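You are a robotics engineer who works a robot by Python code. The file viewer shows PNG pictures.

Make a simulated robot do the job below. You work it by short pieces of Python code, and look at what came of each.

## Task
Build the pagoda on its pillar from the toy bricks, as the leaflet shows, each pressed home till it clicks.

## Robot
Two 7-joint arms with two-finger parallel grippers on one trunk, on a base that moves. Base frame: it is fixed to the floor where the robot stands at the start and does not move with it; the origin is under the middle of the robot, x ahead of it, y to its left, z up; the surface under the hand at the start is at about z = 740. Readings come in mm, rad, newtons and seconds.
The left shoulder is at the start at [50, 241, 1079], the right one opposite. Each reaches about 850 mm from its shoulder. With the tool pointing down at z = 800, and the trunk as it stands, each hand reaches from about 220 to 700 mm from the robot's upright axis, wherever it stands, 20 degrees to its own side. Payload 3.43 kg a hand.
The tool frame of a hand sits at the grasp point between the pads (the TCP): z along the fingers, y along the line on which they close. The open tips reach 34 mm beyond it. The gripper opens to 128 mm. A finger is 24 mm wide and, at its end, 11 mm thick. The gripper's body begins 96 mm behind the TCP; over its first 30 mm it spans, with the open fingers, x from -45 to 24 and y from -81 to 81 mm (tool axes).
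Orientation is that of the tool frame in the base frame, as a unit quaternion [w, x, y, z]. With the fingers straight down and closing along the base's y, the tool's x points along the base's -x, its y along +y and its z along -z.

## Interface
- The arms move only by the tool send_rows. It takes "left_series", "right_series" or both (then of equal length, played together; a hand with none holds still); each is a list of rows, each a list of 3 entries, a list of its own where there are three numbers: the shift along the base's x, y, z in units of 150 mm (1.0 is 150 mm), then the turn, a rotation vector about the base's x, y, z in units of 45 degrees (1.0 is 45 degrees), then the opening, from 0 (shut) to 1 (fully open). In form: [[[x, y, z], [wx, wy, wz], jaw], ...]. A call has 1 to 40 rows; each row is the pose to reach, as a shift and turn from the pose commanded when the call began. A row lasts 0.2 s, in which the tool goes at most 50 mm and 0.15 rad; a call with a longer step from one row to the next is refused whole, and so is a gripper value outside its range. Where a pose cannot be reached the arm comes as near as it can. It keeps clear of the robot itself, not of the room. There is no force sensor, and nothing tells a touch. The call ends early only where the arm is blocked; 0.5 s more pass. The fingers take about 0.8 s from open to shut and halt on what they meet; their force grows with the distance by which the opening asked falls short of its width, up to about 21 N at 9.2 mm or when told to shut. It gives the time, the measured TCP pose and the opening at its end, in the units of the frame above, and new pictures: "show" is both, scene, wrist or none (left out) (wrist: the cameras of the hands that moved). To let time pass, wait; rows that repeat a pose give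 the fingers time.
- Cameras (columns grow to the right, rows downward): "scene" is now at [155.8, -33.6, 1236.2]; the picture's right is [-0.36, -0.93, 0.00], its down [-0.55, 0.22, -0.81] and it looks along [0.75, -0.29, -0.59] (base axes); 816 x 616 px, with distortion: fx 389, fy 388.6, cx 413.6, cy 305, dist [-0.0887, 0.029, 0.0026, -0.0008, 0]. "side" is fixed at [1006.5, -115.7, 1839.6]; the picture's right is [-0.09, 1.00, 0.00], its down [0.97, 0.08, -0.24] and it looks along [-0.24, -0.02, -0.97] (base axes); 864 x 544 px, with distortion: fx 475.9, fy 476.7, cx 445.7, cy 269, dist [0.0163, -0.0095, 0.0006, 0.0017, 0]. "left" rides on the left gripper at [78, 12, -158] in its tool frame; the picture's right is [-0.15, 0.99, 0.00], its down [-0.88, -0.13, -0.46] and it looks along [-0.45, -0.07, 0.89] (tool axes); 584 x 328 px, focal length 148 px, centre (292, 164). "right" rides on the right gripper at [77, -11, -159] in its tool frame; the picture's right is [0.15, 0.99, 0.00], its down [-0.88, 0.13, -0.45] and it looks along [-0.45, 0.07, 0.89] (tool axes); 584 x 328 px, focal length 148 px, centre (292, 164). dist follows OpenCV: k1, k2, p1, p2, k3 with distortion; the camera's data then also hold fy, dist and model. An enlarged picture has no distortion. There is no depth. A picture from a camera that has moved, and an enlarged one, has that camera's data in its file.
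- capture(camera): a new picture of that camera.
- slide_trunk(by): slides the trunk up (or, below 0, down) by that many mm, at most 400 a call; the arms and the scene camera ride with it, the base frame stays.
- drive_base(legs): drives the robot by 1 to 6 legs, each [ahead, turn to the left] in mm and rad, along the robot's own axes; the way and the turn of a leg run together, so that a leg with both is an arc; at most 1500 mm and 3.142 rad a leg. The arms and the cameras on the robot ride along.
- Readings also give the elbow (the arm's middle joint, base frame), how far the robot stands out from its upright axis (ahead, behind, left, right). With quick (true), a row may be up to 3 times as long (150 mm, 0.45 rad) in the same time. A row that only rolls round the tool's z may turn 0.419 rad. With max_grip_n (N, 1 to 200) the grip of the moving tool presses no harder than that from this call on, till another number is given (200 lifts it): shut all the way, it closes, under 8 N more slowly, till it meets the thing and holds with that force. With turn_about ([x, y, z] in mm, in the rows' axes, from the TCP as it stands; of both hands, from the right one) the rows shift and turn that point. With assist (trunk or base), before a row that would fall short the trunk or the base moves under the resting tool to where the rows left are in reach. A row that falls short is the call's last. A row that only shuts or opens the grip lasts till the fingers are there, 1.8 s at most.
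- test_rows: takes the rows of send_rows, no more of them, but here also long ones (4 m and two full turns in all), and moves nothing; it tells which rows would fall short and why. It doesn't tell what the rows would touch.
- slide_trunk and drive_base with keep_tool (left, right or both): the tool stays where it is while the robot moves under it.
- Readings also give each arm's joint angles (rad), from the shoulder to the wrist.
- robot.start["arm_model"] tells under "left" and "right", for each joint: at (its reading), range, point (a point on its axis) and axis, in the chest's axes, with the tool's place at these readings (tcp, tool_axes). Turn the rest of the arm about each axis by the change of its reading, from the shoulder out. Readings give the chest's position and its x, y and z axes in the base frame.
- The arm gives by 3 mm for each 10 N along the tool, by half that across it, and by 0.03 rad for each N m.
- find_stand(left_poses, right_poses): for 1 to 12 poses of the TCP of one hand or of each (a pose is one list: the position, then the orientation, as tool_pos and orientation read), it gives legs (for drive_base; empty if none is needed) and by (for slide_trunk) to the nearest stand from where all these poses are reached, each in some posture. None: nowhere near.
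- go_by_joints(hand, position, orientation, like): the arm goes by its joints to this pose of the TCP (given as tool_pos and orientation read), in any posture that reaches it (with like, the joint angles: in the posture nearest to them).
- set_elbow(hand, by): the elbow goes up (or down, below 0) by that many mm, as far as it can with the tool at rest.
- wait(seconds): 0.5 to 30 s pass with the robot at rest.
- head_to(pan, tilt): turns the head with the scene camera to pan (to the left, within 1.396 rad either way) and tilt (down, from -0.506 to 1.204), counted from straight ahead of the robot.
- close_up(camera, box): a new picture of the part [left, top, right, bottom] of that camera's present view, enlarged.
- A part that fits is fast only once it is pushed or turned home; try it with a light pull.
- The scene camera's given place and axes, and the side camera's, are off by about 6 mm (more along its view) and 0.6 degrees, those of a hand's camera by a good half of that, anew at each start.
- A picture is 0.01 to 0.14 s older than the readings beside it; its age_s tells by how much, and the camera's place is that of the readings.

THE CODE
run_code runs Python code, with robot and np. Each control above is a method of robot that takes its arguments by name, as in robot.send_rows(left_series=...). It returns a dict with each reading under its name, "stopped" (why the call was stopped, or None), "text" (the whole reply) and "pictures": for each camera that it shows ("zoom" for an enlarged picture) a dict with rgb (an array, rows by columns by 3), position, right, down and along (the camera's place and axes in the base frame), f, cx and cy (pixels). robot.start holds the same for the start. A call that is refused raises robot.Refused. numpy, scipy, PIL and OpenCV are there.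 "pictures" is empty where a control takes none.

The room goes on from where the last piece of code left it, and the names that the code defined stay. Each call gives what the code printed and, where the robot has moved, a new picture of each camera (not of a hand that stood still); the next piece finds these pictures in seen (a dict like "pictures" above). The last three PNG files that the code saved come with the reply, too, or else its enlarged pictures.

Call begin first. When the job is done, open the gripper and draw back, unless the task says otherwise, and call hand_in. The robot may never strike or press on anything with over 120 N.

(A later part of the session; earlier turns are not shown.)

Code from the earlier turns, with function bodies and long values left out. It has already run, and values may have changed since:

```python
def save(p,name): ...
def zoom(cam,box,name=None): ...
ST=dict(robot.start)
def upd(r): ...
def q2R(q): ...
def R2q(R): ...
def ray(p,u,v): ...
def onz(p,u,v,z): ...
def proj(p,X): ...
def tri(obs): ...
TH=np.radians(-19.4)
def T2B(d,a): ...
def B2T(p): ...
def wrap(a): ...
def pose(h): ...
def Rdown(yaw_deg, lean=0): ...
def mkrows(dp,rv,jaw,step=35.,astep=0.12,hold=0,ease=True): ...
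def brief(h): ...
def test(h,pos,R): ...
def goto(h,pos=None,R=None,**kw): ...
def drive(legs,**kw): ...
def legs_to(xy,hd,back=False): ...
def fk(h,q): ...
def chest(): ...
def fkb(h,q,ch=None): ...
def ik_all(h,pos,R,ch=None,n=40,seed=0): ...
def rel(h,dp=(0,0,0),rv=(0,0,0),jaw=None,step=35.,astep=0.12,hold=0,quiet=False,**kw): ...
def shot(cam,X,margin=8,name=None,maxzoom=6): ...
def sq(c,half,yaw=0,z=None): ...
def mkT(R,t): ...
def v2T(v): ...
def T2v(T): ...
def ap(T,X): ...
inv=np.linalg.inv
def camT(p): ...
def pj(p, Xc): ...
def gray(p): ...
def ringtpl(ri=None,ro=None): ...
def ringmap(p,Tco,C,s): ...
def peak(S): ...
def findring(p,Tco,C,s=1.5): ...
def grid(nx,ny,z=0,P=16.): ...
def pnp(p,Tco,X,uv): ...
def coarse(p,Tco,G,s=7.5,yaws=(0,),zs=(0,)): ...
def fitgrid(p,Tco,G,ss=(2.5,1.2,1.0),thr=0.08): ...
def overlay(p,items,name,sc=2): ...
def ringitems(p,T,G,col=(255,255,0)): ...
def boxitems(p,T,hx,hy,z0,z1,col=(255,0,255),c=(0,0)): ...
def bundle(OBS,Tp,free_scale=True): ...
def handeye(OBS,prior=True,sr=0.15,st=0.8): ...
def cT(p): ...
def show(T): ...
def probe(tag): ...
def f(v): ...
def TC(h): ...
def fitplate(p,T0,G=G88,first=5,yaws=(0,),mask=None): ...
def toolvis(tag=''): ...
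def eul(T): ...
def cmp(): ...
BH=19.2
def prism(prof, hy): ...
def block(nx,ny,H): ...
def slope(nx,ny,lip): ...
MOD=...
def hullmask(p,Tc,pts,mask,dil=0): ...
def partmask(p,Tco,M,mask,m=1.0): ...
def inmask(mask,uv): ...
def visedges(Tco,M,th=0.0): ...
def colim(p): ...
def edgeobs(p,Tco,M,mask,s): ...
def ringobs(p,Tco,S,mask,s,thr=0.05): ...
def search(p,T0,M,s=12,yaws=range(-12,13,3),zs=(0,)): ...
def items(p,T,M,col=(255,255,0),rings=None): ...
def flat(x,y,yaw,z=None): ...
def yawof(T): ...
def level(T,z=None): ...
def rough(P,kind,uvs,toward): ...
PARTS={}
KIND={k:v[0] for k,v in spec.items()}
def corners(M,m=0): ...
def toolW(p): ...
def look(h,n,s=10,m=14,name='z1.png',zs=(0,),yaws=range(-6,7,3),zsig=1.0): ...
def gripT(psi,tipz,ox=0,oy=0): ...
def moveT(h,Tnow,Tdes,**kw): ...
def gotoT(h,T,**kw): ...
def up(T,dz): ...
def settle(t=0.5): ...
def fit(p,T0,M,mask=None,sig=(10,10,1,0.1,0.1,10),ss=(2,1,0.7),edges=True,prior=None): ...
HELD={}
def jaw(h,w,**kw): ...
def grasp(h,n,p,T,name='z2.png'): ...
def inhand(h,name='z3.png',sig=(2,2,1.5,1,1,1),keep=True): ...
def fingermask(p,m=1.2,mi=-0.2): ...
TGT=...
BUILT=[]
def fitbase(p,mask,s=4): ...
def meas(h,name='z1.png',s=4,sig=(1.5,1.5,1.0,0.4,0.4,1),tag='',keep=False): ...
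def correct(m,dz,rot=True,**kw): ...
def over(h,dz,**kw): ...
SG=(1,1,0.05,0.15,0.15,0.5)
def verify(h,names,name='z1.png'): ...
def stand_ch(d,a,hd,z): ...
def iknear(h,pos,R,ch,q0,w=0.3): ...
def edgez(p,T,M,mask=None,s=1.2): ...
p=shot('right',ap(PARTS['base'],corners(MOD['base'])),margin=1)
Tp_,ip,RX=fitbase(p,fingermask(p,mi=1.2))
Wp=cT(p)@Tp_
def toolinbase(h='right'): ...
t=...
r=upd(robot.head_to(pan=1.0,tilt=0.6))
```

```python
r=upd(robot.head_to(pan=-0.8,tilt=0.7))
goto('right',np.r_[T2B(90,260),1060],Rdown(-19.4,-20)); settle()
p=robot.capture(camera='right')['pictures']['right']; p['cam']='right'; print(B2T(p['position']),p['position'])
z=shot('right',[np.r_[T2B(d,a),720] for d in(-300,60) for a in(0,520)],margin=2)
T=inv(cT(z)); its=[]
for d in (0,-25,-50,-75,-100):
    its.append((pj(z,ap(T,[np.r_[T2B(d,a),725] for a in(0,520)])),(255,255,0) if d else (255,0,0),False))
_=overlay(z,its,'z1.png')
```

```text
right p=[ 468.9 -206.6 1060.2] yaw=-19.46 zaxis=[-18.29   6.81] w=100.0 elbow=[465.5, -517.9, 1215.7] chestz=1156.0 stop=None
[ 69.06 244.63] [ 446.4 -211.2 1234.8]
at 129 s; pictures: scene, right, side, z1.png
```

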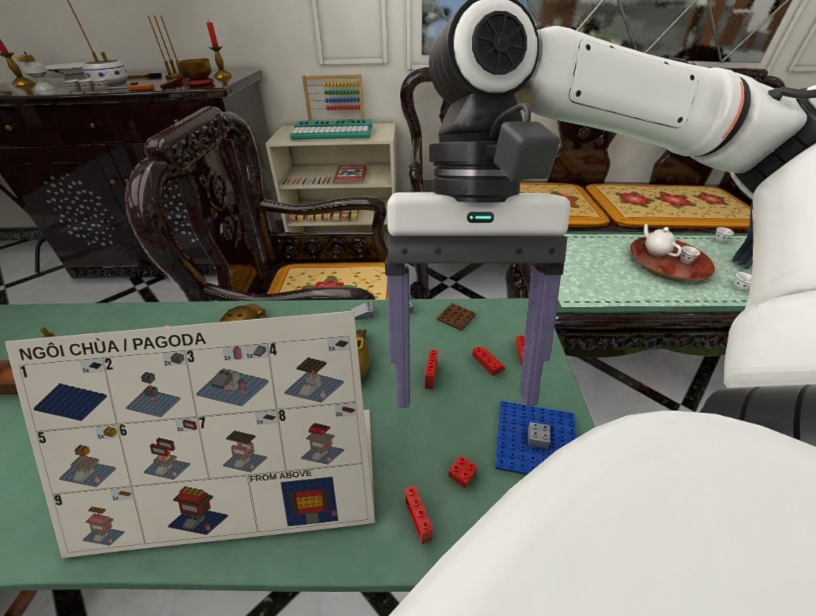

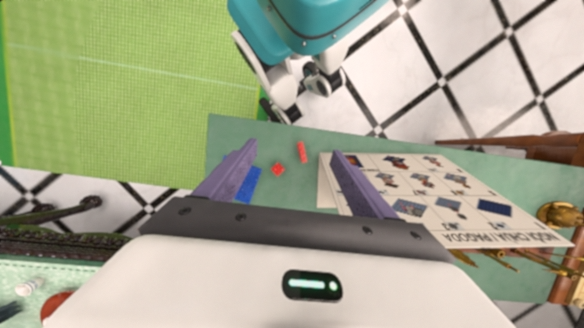

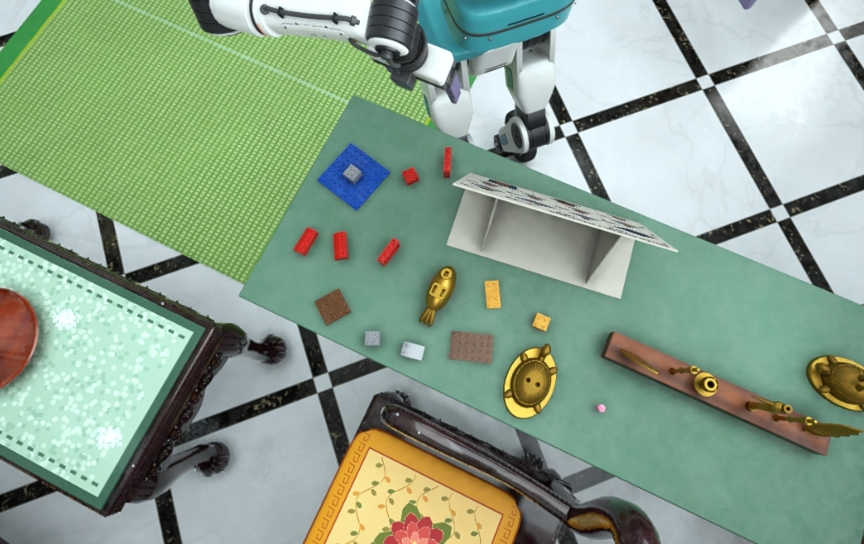

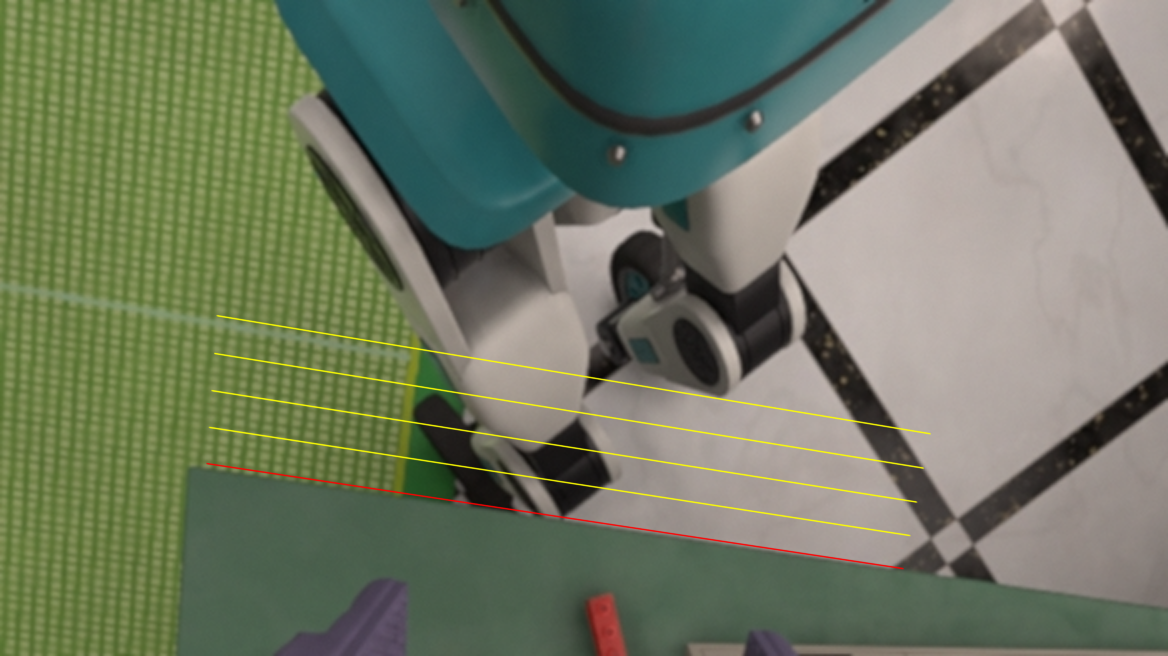

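```python
goto('right',np.r_[T2B(170,200),1085],Rdown(-10))
r=drive(legs_to(T2B(-236,400),TH+np.radians(45)))
print(brief('right'),B2T(ST['right_tool_pos']),ST['right_joint angles'])
G=gripT(0,7.5)
print(test('right',np.r_[T2B(300,200),1085],Rdown(5))['text'])
for z in (1000,900,782):
    q,e,pts=iknear('right',np.r_[PARTS['g2'][:2,3],z],Rdown(5),chest(),ST['right_joint angles']); print(z,q,e,B2T(pts[3]),pts[3][2])
```

```text
right p=[ 528.1 -282.5 1086.3] yaw=-10.10 zaxis=[-0.1   0.12] w=100.0 elbow=[438.2, -536.4, 1188.6] chestz=1156.0 stop=None
base [214.0, 40.2, 0.453] table coords [-233.65  404.56] hd rel 45.4 None 135.2
right p=[ 614.8 -159.5 1085.7] yaw=-9.76 zaxis=[0.01 0.11] w=100.0 elbow=[528.4, -415.4, 1193.4] chestz=1156.8 stop=None [210.73 349.33] [2.436, 1.471, -1.815, 2.234, 2.044, -1.993, 1.478]
right hand would fall short: row 2, 3, 4, 5, 6 (row 2: joint 1, 6 at its end (1 is at the shoulder); short by 33.0 mm and 0.052 rad; another posture of the arm reaches the last pose; with assist the robot looks for a place from which the rows are in reach)
1000 [ 1.96  1.03 -2.04  0.75  1.8  -1.63  0.04] 0.006906630702260047 [268.87 205.88] 1214.4379659748508
900 [ 1.75  1.06 -2.05  0.8   1.86 -1.41  0.06] 0.006318879271432733 [272.85 202.29] 1178.2600632368117
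782 [ 1.43  0.96 -2.    0.61  1.99 -1.2  -0.04] 0.009860545595290296 [276.7  233.75] 1120.4779908878584
at 135 s; pictures: scene, right, left, side
```

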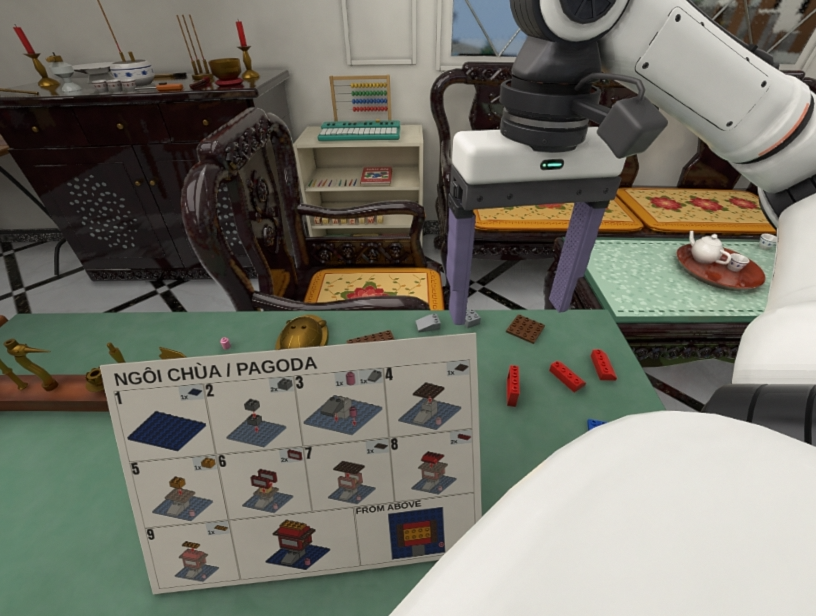

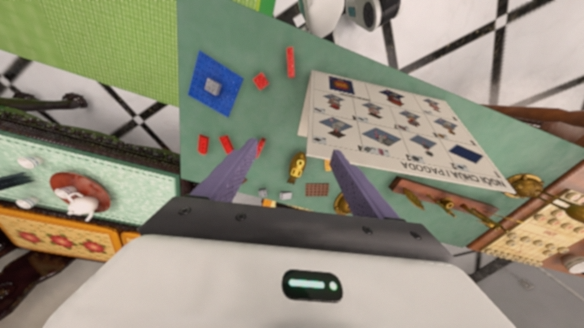

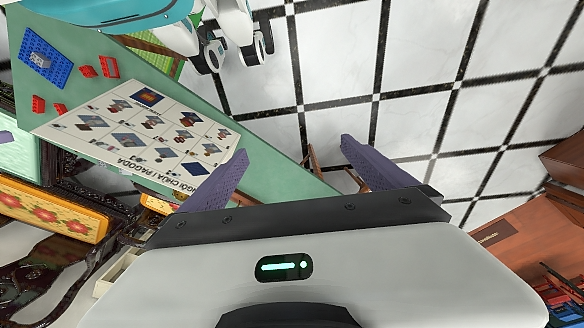

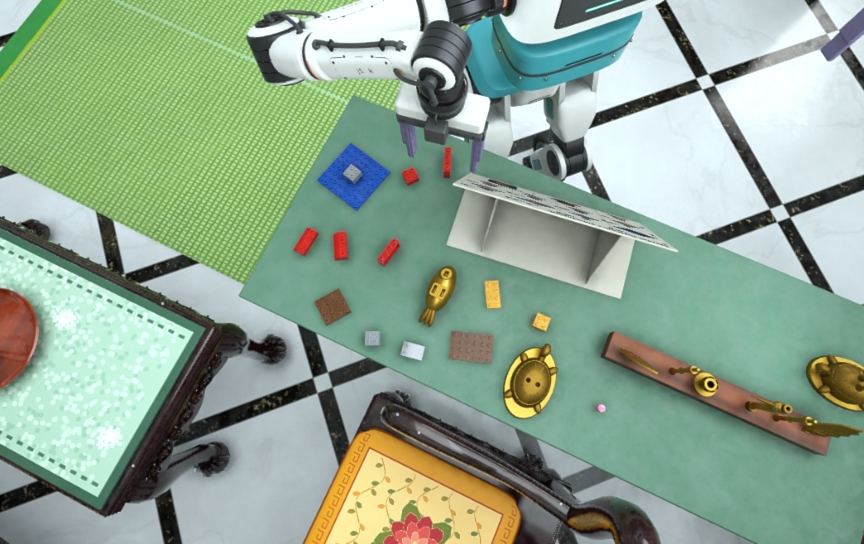

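```python
r=goto('right',np.r_[T2B(400,320),1065],Rdown(0))
if not r['short']:
    r=goto('right',np.r_[PARTS['g2'][:2,3],900],Rdown(5),jaw=0.55)
    print(ST['right_joint angles'])
if not r['short']:
    r=gotoT('right',up(PARTS['g2']@G,45),hold=2); settle()
    p,T=look('right','g2',s=12,m=22); print('tool in part',show(inv(PARTS['g2'])@toolW(p)),ST['right_joint angles'])
```

```text
right p=[ 782.8 -249.1 1066. ] yaw=0.23 zaxis=[0. 0.] w=100.0 elbow=[547.3, -403.3, 1195.7] chestz=1156.8 stop=None
right p=[ 922.5 -298.9  900.3] yaw=4.59 zaxis=[-0.33 -0.24] w=70.2 elbow=[625.5, -316.6, 1177.0] chestz=1156.8 stop=None
[1.744, 1.049, -2.039, 0.766, 1.859, -1.421, 0.047]
right p=[ 920.1 -291.8  827.2] yaw=5.04 zaxis=[ 0.35 -0.21] w=70.2 elbow=[630.8, -308.5, 1145.7] chestz=1156.8 stop=None
g2 [ 917.19 -293.16  740.04] eul [-0.02 -0.1   5.93] {'nr': 4, 'ne': 46, 'er': 0.06, 'ee': 0.04}
tool in part [ 3.3  -0.33 87.75] eul [-179.82    0.37  179.06] [1.557, 1.028, -1.993, 0.75, 1.89, -1.267, 0.04]
at 141 s; pictures: scene, right, side, z1.png
```

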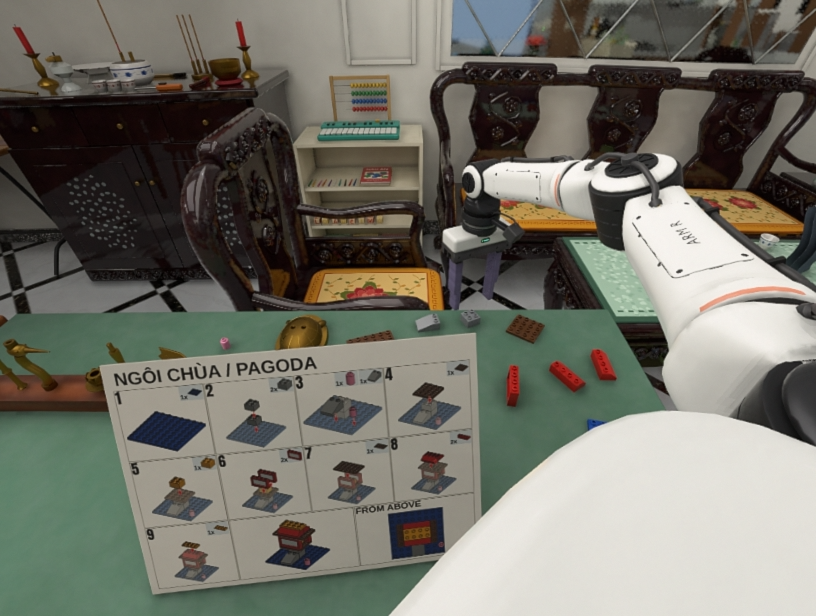

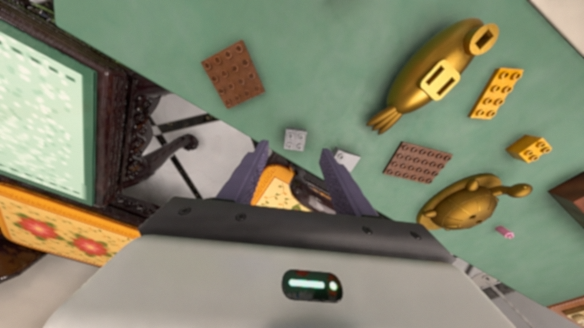

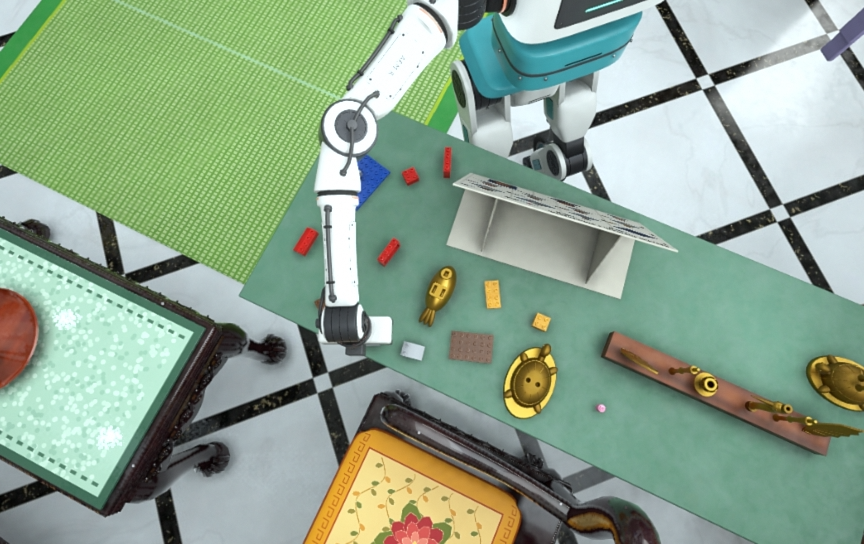

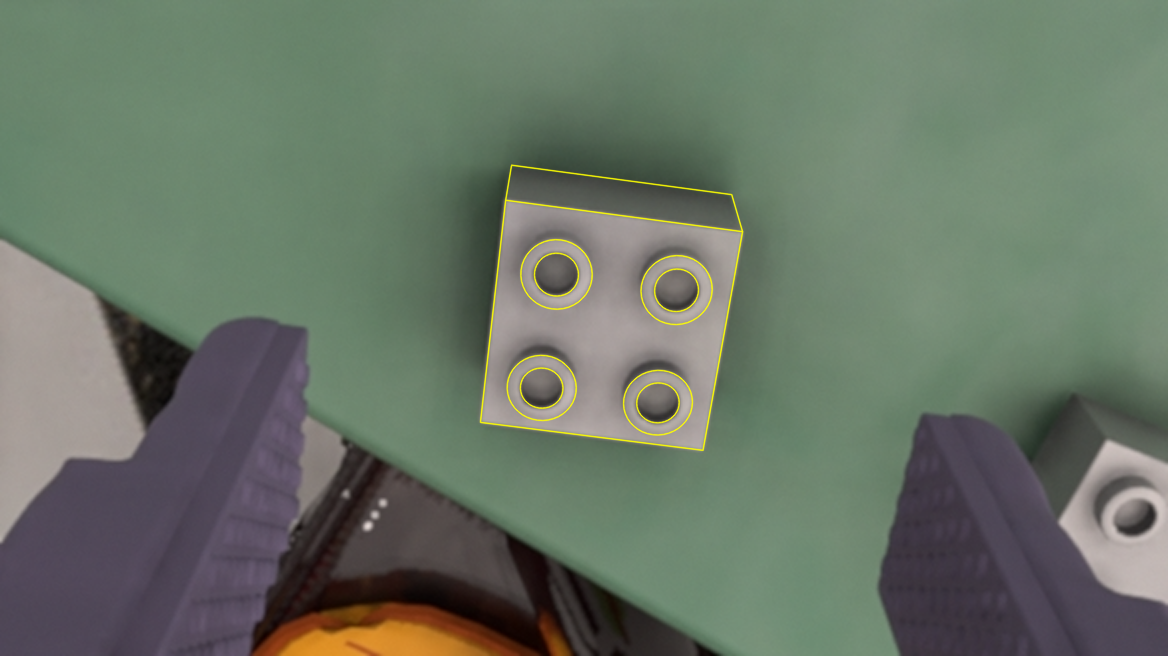

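```python
def approach(h,n,G,p,tol=(1.0,1.0,0.7)):
    r=moveT(h,toolW(p),up(PARTS[n]@G,12),hold=2,step=15,quiet=True); settle()
    if r['short']: return None,None
    for it in range(4):
        p,T=look(h,n,s=4,yaws=(-2,0,2) if n!='pink' else (0,))
        E=inv(PARTS[n]@G)@toolW(p); print('  grip err (tool axes)',show(E))
        if it>0 and (np.abs(E[:3,3])<tol).all(): break
        if it==3: break
        r=moveT(h,toolW(p),PARTS[n]@G,hold=2,step=8,quiet=True,rot=None) if False else moveT(h,toolW(p),PARTS[n]@G,hold=2,step=8,quiet=True); settle()
        if r['short'] or r['stopped']: return None,None
    return p,T
G=gripT(0,5.5)
p,T=approach('right','g2',G,p)
grasp('right','g2',p,T)
rel('right',[0,0,100],step=20); settle()
q,T1=inhand('right',sig=(1,1,0.5,0.2,0.2,0.5))
```

```text
g2 [ 915.87 -291.87  740.21] eul [-0.01 -0.09  5.96] {'nr': 4, 'ne': 42, 'er': 0.05, 'ee': 0.02}
  grip err (tool axes) [ -0.85   1.81 -10.11] eul [-0.39  0.13 -0.07]
g2 [ 915.5  -293.49  740.74] eul [-0.01 -0.08  5.65] {'nr': 4, 'ne': 39, 'er': 0.07, 'ee': 0.03}
  grip err (tool axes) [ 0.29 -0.18 -0.17] eul [ 0.25 -0.12 -0.05]
width 30.4 None
in tool [-0.33  0.32 39.69] eul [-179.73   -0.    179.81] {'nr': 3, 'ne': 28, 'er': 0.1, 'ee': 0.07} w 30.4
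right p=[ 919.4 -292.6  879.8] yaw=5.73 zaxis=[-0.22 -0.13] w=30.4 elbow=[620.6, -317.6, 1170.7] chestz=1160.5 stop=None
in tool [-0.38  0.27 39.6 ] eul [-179.81    0.18  179.88] {'nr': 3, 'ne': 30, 'er': 0.07, 'ee': 0.02} w 30.4
at 148 s; pictures: scene, right, side, z1.png, z2.png, z3.png
```

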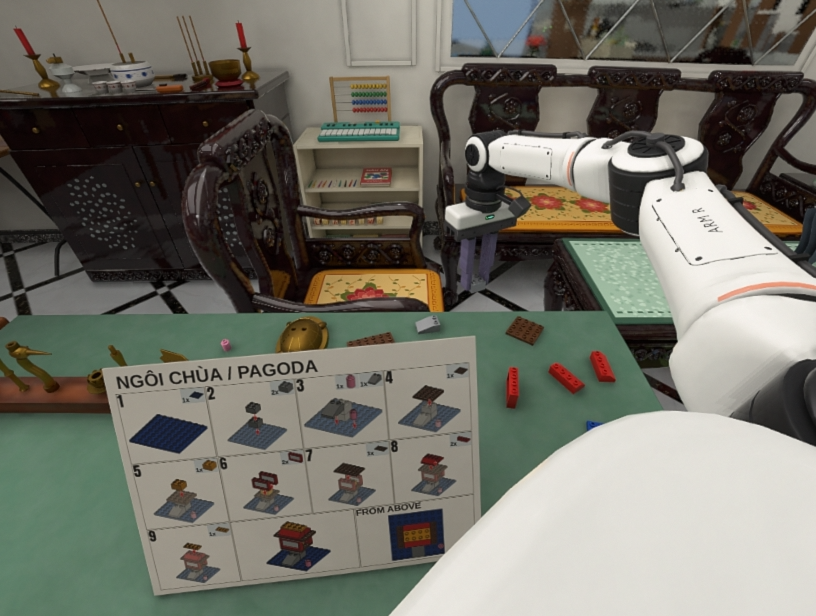

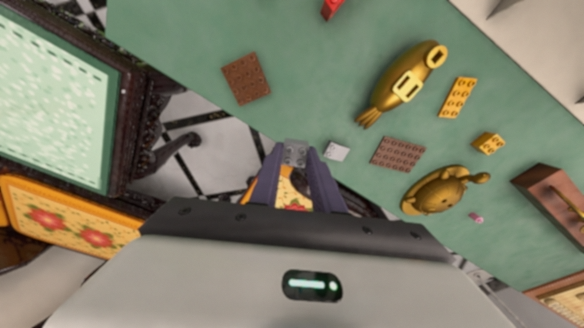

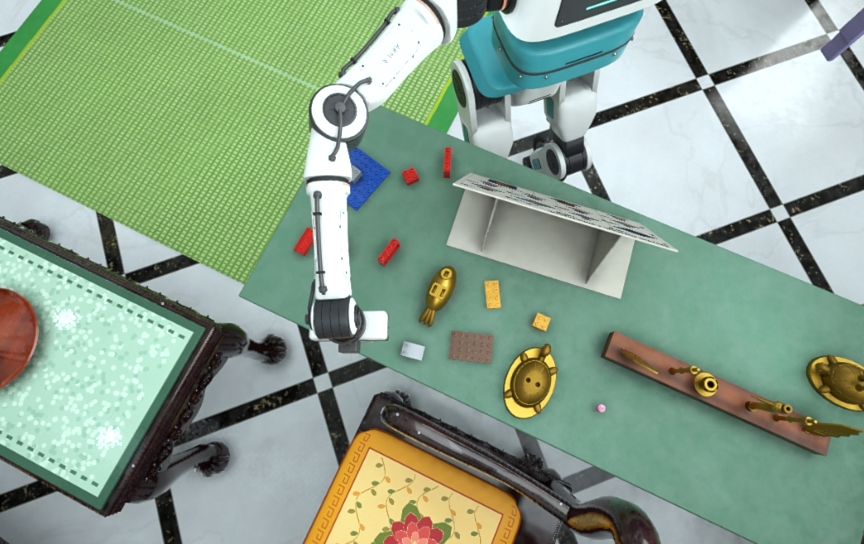

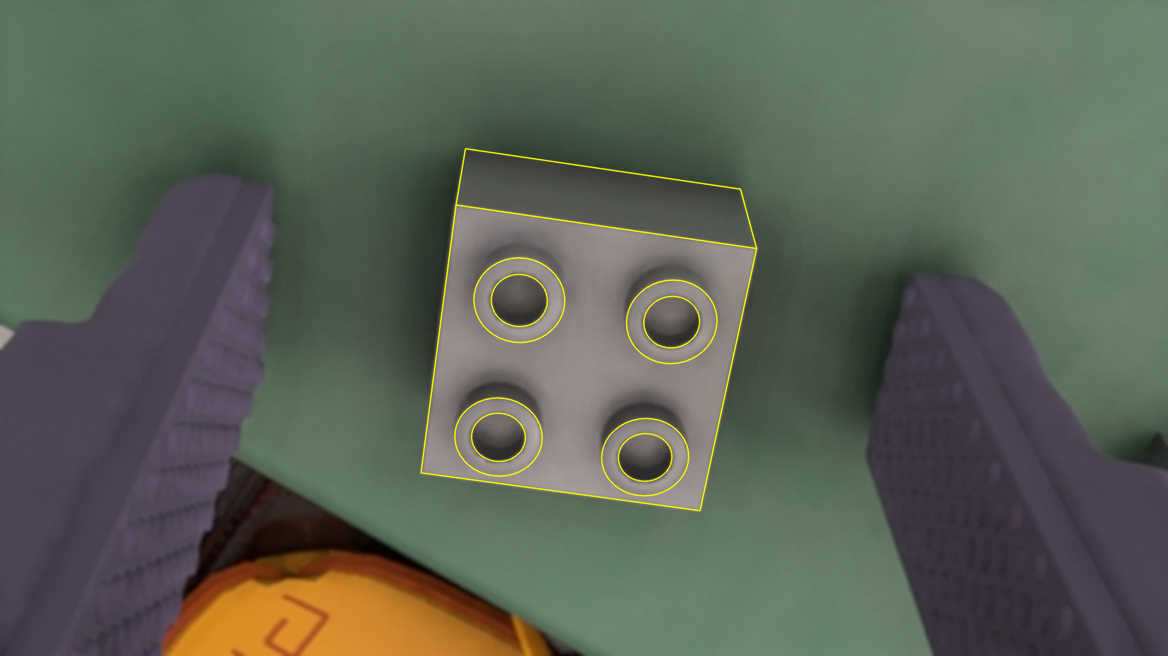

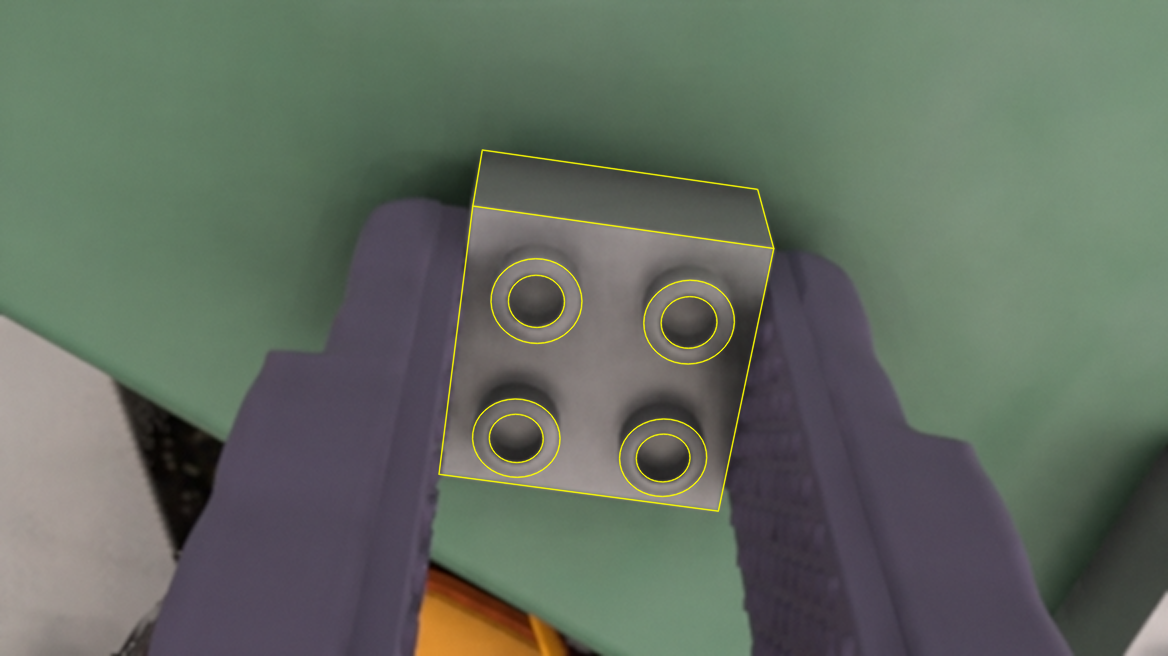

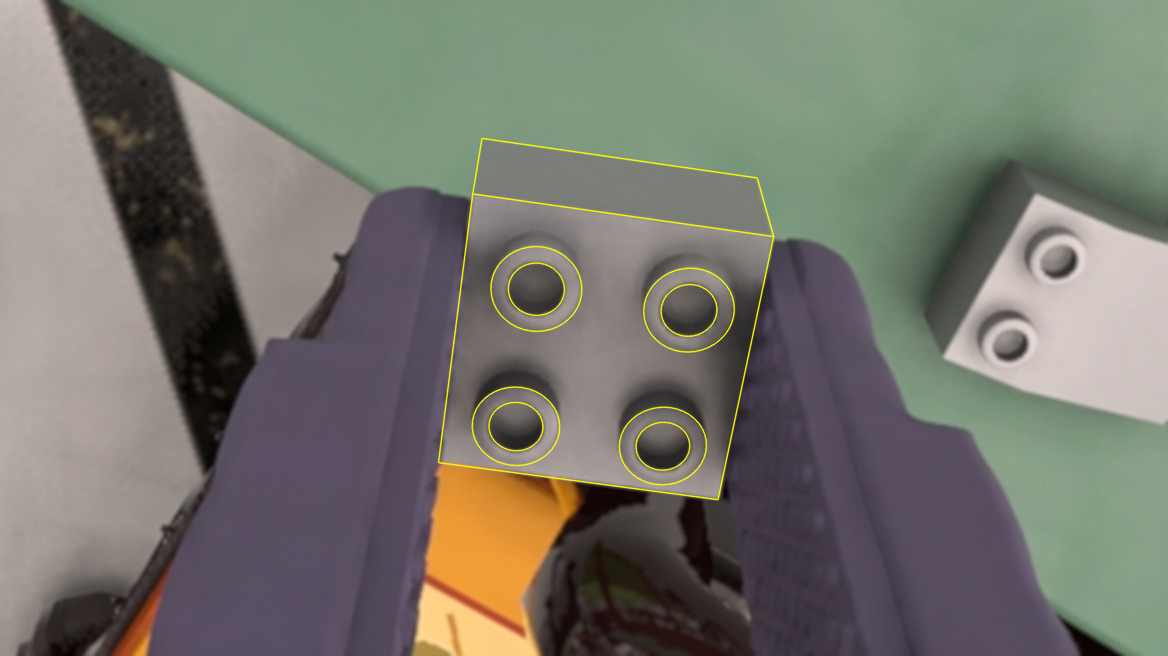

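```python
goto('right',np.r_[T2B(450,220),930],Rdown(-15))
goto('right',np.r_[T2B(290,150),930],Rdown(-32.6)); print(ST['right_joint angles'])
r=drive([[0,np.radians(-58)]],keep_tool='right'); print(r['text'])
upd(robot.head_to(pan=-0.45,tilt=0.8))
over('right',50); over('right',20,hold=2); settle()
m=meas('right',sig=SG,s=7)
```

```text
right p=[ 795.2 -362.3  929.9] yaw=-14.70 zaxis=[ 0.23 -0.03] w=30.4 elbow=[502.2, -432.7, 1156.9] chestz=1160.5 stop=None
right p=[ 623.7 -374.3  932.8] yaw=-32.88 zaxis=[-0.03 -0.11] w=30.4 elbow=[343.0, -466.1, 1129.4] chestz=1158.7 stop=None
[1.765, 2.162, -1.634, 2.086, 1.524, -1.712, 0.948]
base [212.5, 42.9, -0.539] table coords [-235.96  406.61] hd rel -11.5 None 160.0
clock: 160.0
left_tool_pos: [698.4, 110.0, 1211.9]
left_orientation: [0.001, 0.265, 0.964, 0.001]
left_width: 127.9
left_joint angles: [2.524, 0.934, -1.904, 1.646, -0.977, 1.976, -2.4]
left_elbow: [601.6, 364.6, 1319.3]
right_tool_pos: [633.5, -363.6, 930.7]
right_orientation: [0.001, 0.272, 0.962, -0.001]
right_width: 30.4
right_joint angles: [1.658, 0.361, -1.703, 1.173, 1.682, -1.506, 0.817]
right_elbow: [336.4, -422.7, 1182.7]
trunk travel left (down, up): [-332.0, 69.0]
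robot x, y, heading: [212.5, 42.9, -0.539]
stands out: [617.0, 280.0, 548.0, 399.0]
chest position: [209.1, 39.8, 1160.1]
chest axes: [[0.8595, -0.5112, 0.0], [0.5112, 0.8595, -0.0001], [0.0001, 0.0001, 1.0]]
head pan, tilt: [-0.801, 0.7]
right p=[ 528.2 -392.5  857.3] yaw=-32.52 zaxis=[-0.44  0.13] w=30.4 elbow=[245.7, -481.5, 1156.5] chestz=1158.7 stop=None
right p=[ 526.  -393.   824.4] yaw=-32.52 zaxis=[-0.17 -0.19] w=30.4 elbow=[250.2, -479.5, 1141.7] chestz=1158.7 stop=None
 ERR [-0.15 -2.27 18.66] deg [-0.01 -0.29  0.09] | slip [ 0.22 -0.02 -0.01] | base [ 525.18 -392.26  741.04] -32.6 tcpz 824.6 w 30.4 {'nr': 3, 'ne': 28, 'er': 0.03, 'ee': 0.1} {'nr': 34, 'ne': 83, 'er': 0.05, 'ee': 0.09}
at 164 s; pictures: scene, right, left, side, z1.png
```

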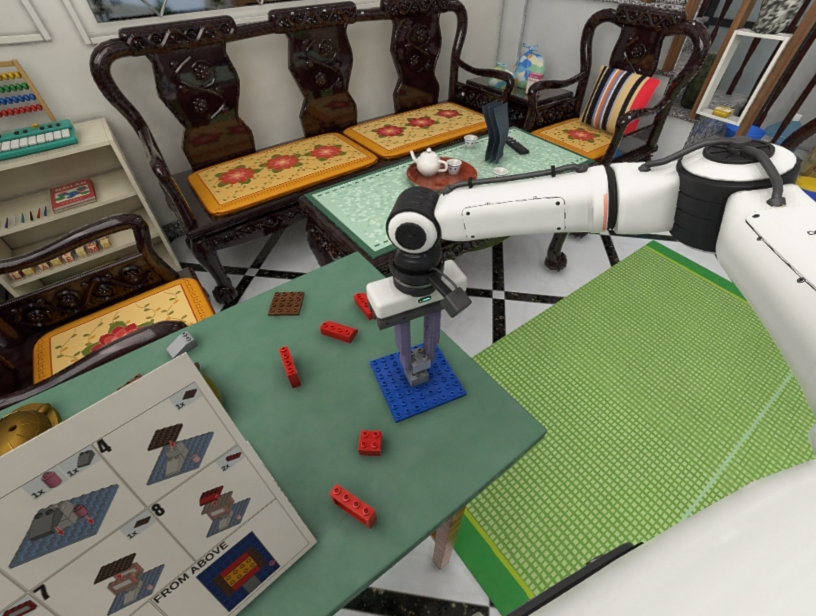

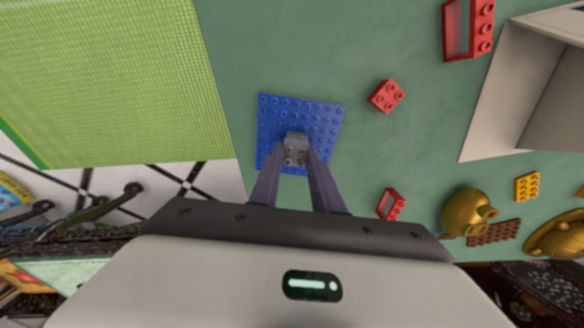

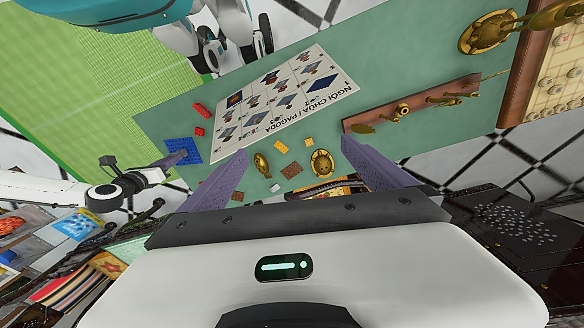

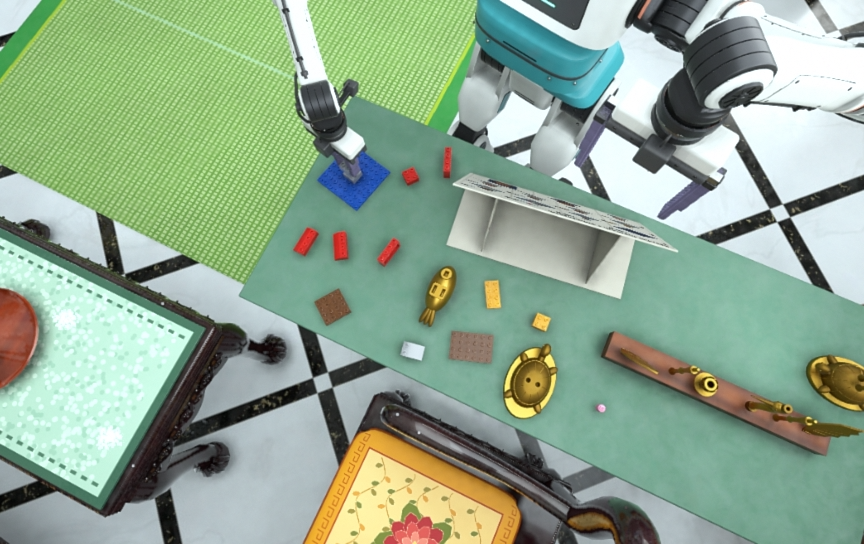

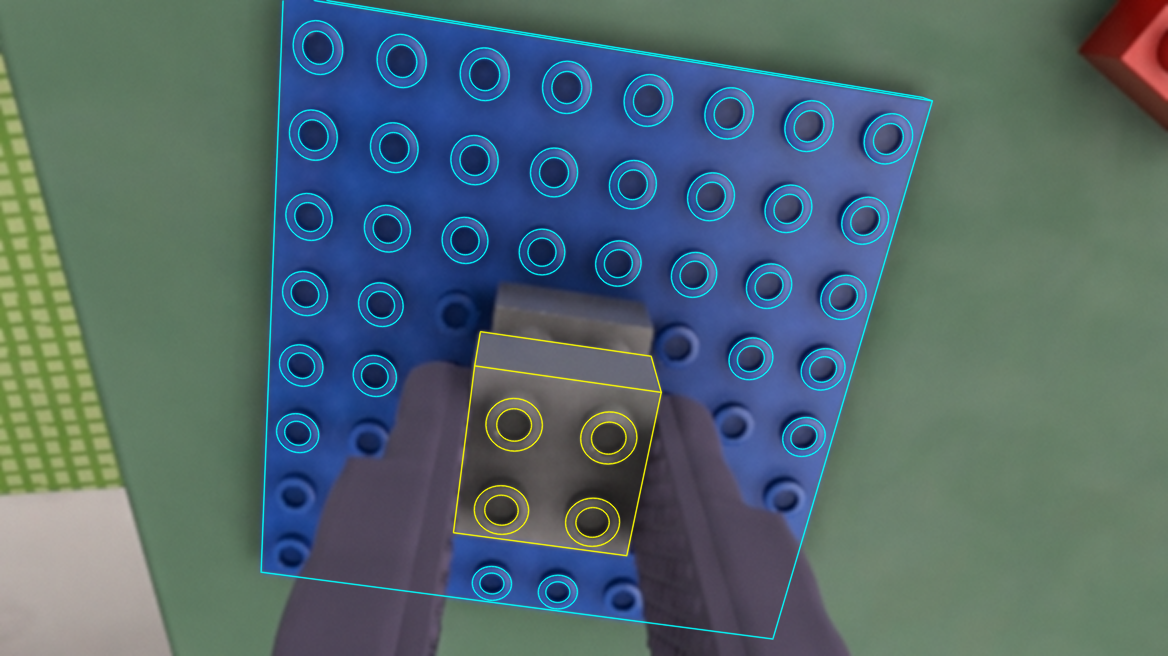

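```python
def toolmask(p,Tct,w,m=1.5):
    mask=np.zeros(p['rgb'].shape[:2],np.uint8); w=w/2
    for sg in(-1,1):
        hullmask(p,Tct,[[x,sg*y,z] for x in(-12-m,12+m) for y in(w,w+11+m) for z in(34+m,-96)],mask)
        hullmask(p,Tct,[[x,sg*y,z] for x in(-12-m,12+m) for y in(w,w+18+m) for z in(-2,-96)],mask)
    hullmask(p,Tct,[[x,y,z] for x in(-47,28) for y in(-95,95) for z in(-92,-170)],mask)
    hullmask(p,Tct,[[x,y,z] for x in(55,110) for y in(-40,15) for z in(-140,-205)],mask)
    return mask
def stereo(m,name='z2.png',apply=True):
    n=m['n']; h=m['h']; M=MOD[KIND[n]]
    Pb=inv(m['Tp'])@m['Tb']; Pt=inv(m['Tp'])@inv(TC(h)); c1=inv(m['Tp'])[:3,3]
    p=shot('scene',np.vstack([ap(PARTS['base'],corners(MOD['base'])),ap(PARTS['base']@Pb,corners(M))]),margin=1)
    T0=inv(cT(p))@PARTS['base']; w=m['p']['width']
    Tp_,ip,RX=fitbase(p,partmask(p,T0@Pb,M,toolmask(p,T0@Pt,w,4),3),6)
    mask=toolmask(p,Tp_@Pt,w,0.8)
    T,info,_=fit(p,Tp_@Pb,M,mask=mask,sig=(1,1,1,0.1,0.1,0.2 if n!='pink' else .01),ss=(1.6,0.8))
    ctr=np.array([M['S'][:,0].mean(),0,M['H']])
    P1=ap(Pb,ctr); P2=ap(inv(Tp_)@T,ctr); r1=P1-c1; r1/=np.linalg.norm(r1); r2=P2-inv(Tp_)[:3,3]; r2/=np.linalg.norm(r2)
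    (t,s_),*_=np.linalg.lstsq(np.stack([r1,-r2],1),P2-P1,rcond=None); miss=np.linalg.norm(P1+t*r1-P2-s_*r2)
    Pn=v2T(np.r_[t*r1,0,0,0])@Pb; E=inv(TGT[n])@Pn
    print('stereo: along ray',round(t,2),'miss',round(miss,2),'angle',np.degrees(np.arccos(r1@r2)).round(),'ERR',E[:3,3],info,ip)
    if name: overlay(p,items(p,Tp_@Pn,M),name,sc=1)
    if apply and abs(t)<2.5 and miss<0.6:
        m['Tb']=m['Tp']@Pn; m['E']=E; HELD[h]['T']=m['Tb']
    return m
def align(h,m,dz=6.5,tol=0.45,n=6):
    for it in range(n):
        E=m['E']; ang=np.abs(eul(E))
        rot=ang[:2].max()>0.45 or (ang[2]>0.3 and m['n']!='pink')
        if np.abs(E[:2,3]).max()<tol and abs(E[2,3]-dz)<1.3 and not rot: break
        r=correct(m,dz,rot=rot); m=meas(h,sig=SG,name=None)
    return m
m=stereo(m)
m=align('right',m,9,tol=0.8); m=stereo(m); m=align('right',m)
```

```text
stereo: along ray -1.13 miss 0.24 angle 21.0 ERR [-0.6  -2.35 19.69] {'nr': 0, 'ne': 28, 'er': None, 'ee': 0.05} {'nr': 40, 'ne': 225, 'er': 0.07, 'ee': 0.03}
 ERR [-1.11  1.37  9.46] deg [-0.05 -0.3   0.13] | slip [-0.06 -0.    0.01] | base [ 526.63 -390.97  740.98] -32.62 tcpz 813.3 w 30.4 {'nr': 3, 'ne': 30, 'er': 0.07, 'ee': 0.07} {'nr': 34, 'ne': 79, 'er': 0.06, 'ee': 0.07}
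 ERR [0.42 0.39 9.43] deg [ 0.03 -0.33  0.  ] | slip [-0.08  0.    0.01] | base [ 527.27 -391.59  741.35] -32.68 tcpz 814.3 w 30.4 {'nr': 3, 'ne': 29, 'er': 0.05, 'ee': 0.07} {'nr': 34, 'ne': 83, 'er': 0.04, 'ee': 0.06}
stereo: along ray 0.2 miss 0.12 angle 21.0 ERR [0.49 0.4  9.25] {'nr': 1, 'ne': 29, 'er': 0.08, 'ee': 0.06} {'nr': 36, 'ne': 219, 'er': 0.07, 'ee': 0.03}
 ERR [0.44 0.04 6.78] deg [-0.05 -0.43  0.04] | slip [-0.04 -0.03  0.  ] | base [ 526.6  -391.45  741.6 ] -32.66 tcpz 811.2 w 30.4 {'nr': 3, 'ne': 29, 'er': 0.06, 'ee': 0.06} {'nr': 34, 'ne': 78, 'er': 0.05, 'ee': 0.08}
at 167 s; pictures: scene, right, side, z2.png
```

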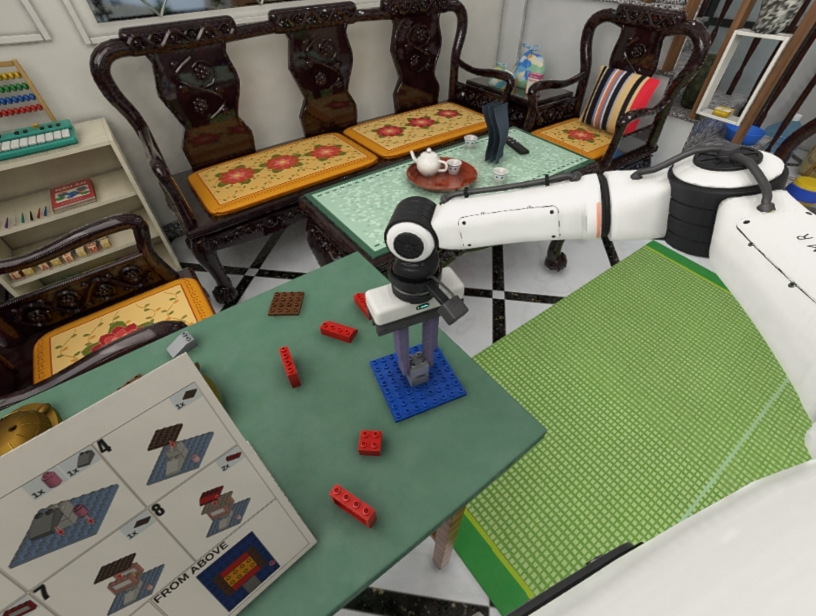

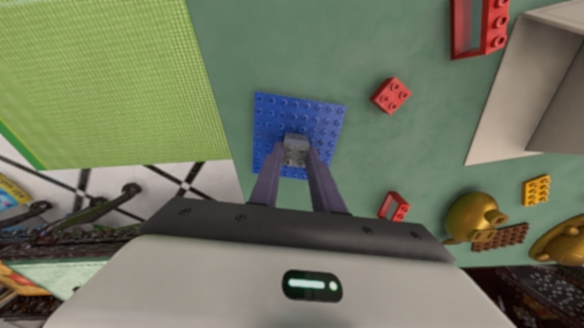

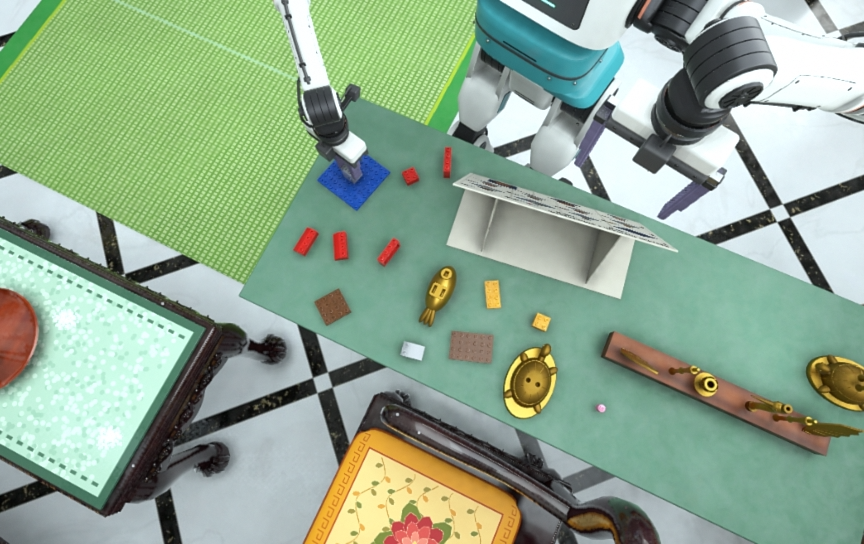

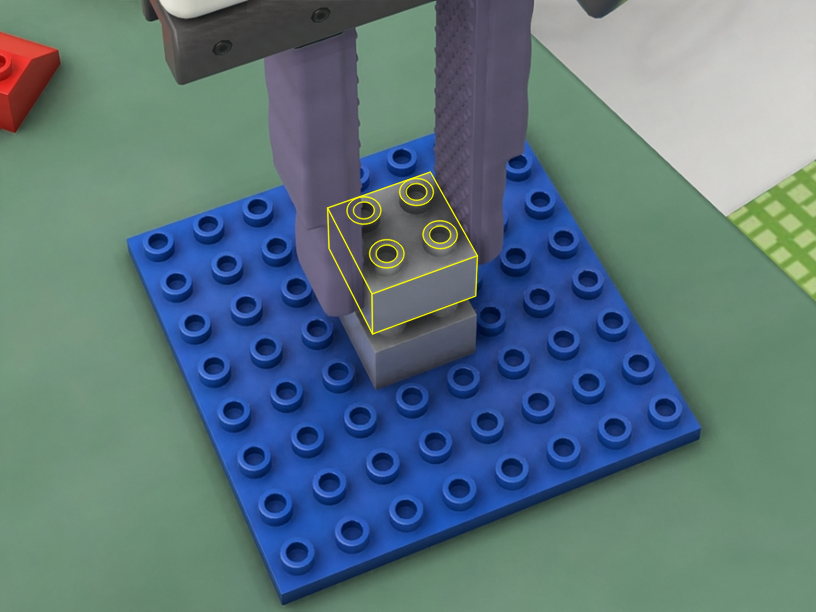

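```python
def press(h,m,maxover=-11,extra=4,step=2.5,home=1.0):
    correct(m,2.8,rot=False); cmd=2.8; m=meas(h,sig=SG,name=None,tag=f'cmd {cmd}')
    if np.abs(m['E'][:2,3]).max()>0.9:
        print('off at entry; backing up'); rel(h,[0,0,5],hold=2,quiet=True); settle(); return meas(h,sig=SG),None
    while cmd-step>=maxover and m['E'][2,3]>home:
        r=rel(h,[0,0,-step],hold=2,quiet=True); cmd-=step; settle(); m=meas(h,sig=SG,name=None,tag=f'cmd {cmd:.1f}')
        if r['stopped']: return m,None
    if m['E'][2,3]<=home and extra:
        r=rel(h,[0,0,-extra],hold=2,quiet=True); cmd-=extra; settle(); m=meas(h,sig=SG,tag=f'cmd {cmd:.1f}')
    return m,cmd
def release(h,m,cmd,w,lift=45,w2=None):
    rel(h,[0,0,m['E'][2,3]-cmd-1.0],hold=1,quiet=True)
    jaw(h,w); rel(h,[0,0,lift],step=15,quiet=True)
    if w2: jaw(h,w2)
    settle(); BUILT.append(HELD.pop(h)['n'])
m,cmd=press('right',m)
if cmd is not None and m['E'][2,3]<1.0:
    release('right',m,cmd,48,lift=60,w2=100)
    _=verify('scene',['g1','g2'],None); settle(3); _=verify('scene',['g1','g2'],'z2.png')
```

```text
cmd 2.8 ERR [ 0.16 -0.08  3.61] deg [-0.09 -0.62 -0.01] | slip [-0.08 -0.03  0.01] | base [ 526.07 -391.64  740.89] -32.54 tcpz 809.2 w 30.4 {'nr': 3, 'ne': 29, 'er': 0.08, 'ee': 0.08} {'nr': 34, 'ne': 79, 'er': 0.06, 'ee': 0.09}
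cmd 0.3 ERR [ 0.15 -0.12  3.32] deg [ 0.08 -0.83 -0.02] | slip [-0.07 -0.02  0.01] | base [ 526.71 -390.23  741.63] -32.52 tcpz 808.9 w 30.4 {'nr': 3, 'ne': 30, 'er': 0.07, 'ee': 0.1} {'nr': 34, 'ne': 81, 'er': 0.06, 'ee': 0.07}
cmd -2.2 ERR [ 0.19 -0.08  2.89] deg [-0.17 -0.79 -0.08] | slip [-0.12 -0.05  0.01] | base [ 527.49 -389.9   740.92] -32.45 tcpz 806.6 w 30.4 {'nr': 3, 'ne': 29, 'er': 0.08, 'ee': 0.12} {'nr': 34, 'ne': 79, 'er': 0.04, 'ee': 0.08}
cmd -4.7 ERR [-0.11 -0.1   0.44] deg [-0.01 -0.48  0.08] | slip [ 0.2  -0.05 -0.01] | base [ 526.25 -391.21  741.84] -32.58 tcpz 805.7 w 30.4 {'nr': 3, 'ne': 29, 'er': 0.06, 'ee': 0.19} {'nr': 33, 'ne': 78, 'er': 0.04, 'ee': 0.07}
cmd -8.7 ERR [-0.06 -0.1   0.26] deg [ 0.03 -0.53 -0.06] | slip [ 0.14 -0.03 -0.01] | base [ 526.3  -391.24  741.85] -32.58 tcpz 805.5 w 30.4 {'nr': 3, 'ne': 29, 'er': 0.08, 'ee': 0.15} {'nr': 33, 'ne': 82, 'er': 0.04, 'ee': 0.06}
width 47.7 None
width 99.7 None
base [ 524.98 -390.52  740.57] eul [ -0.03  -0.02 -32.43] {'nr': 49, 'ne': 233, 'er': 0.05, 'ee': 0.03}
   g1 height over seat 0.57 {'nr': 0, 'ne': 38, 'er': None, 'ee': 0.03}
   g2 height over seat 0.09 {'nr': 4, 'ne': 76, 'er': 0.04, 'ee': 0.07}
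base [ 524.98 -390.52  740.57] eul [ -0.03  -0.02 -32.43] {'nr': 49, 'ne': 231, 'er': 0.05, 'ee': 0.03}
   g1 height over seat 0.57 {'nr': 0, 'ne': 38, 'er': None, 'ee': 0.02}
   g2 height over seat 0.09 {'nr': 4, 'ne': 77, 'er': 0.04, 'ee': 0.08}
at 181 s; pictures: scene, right, side, z1.png, z2.png
```

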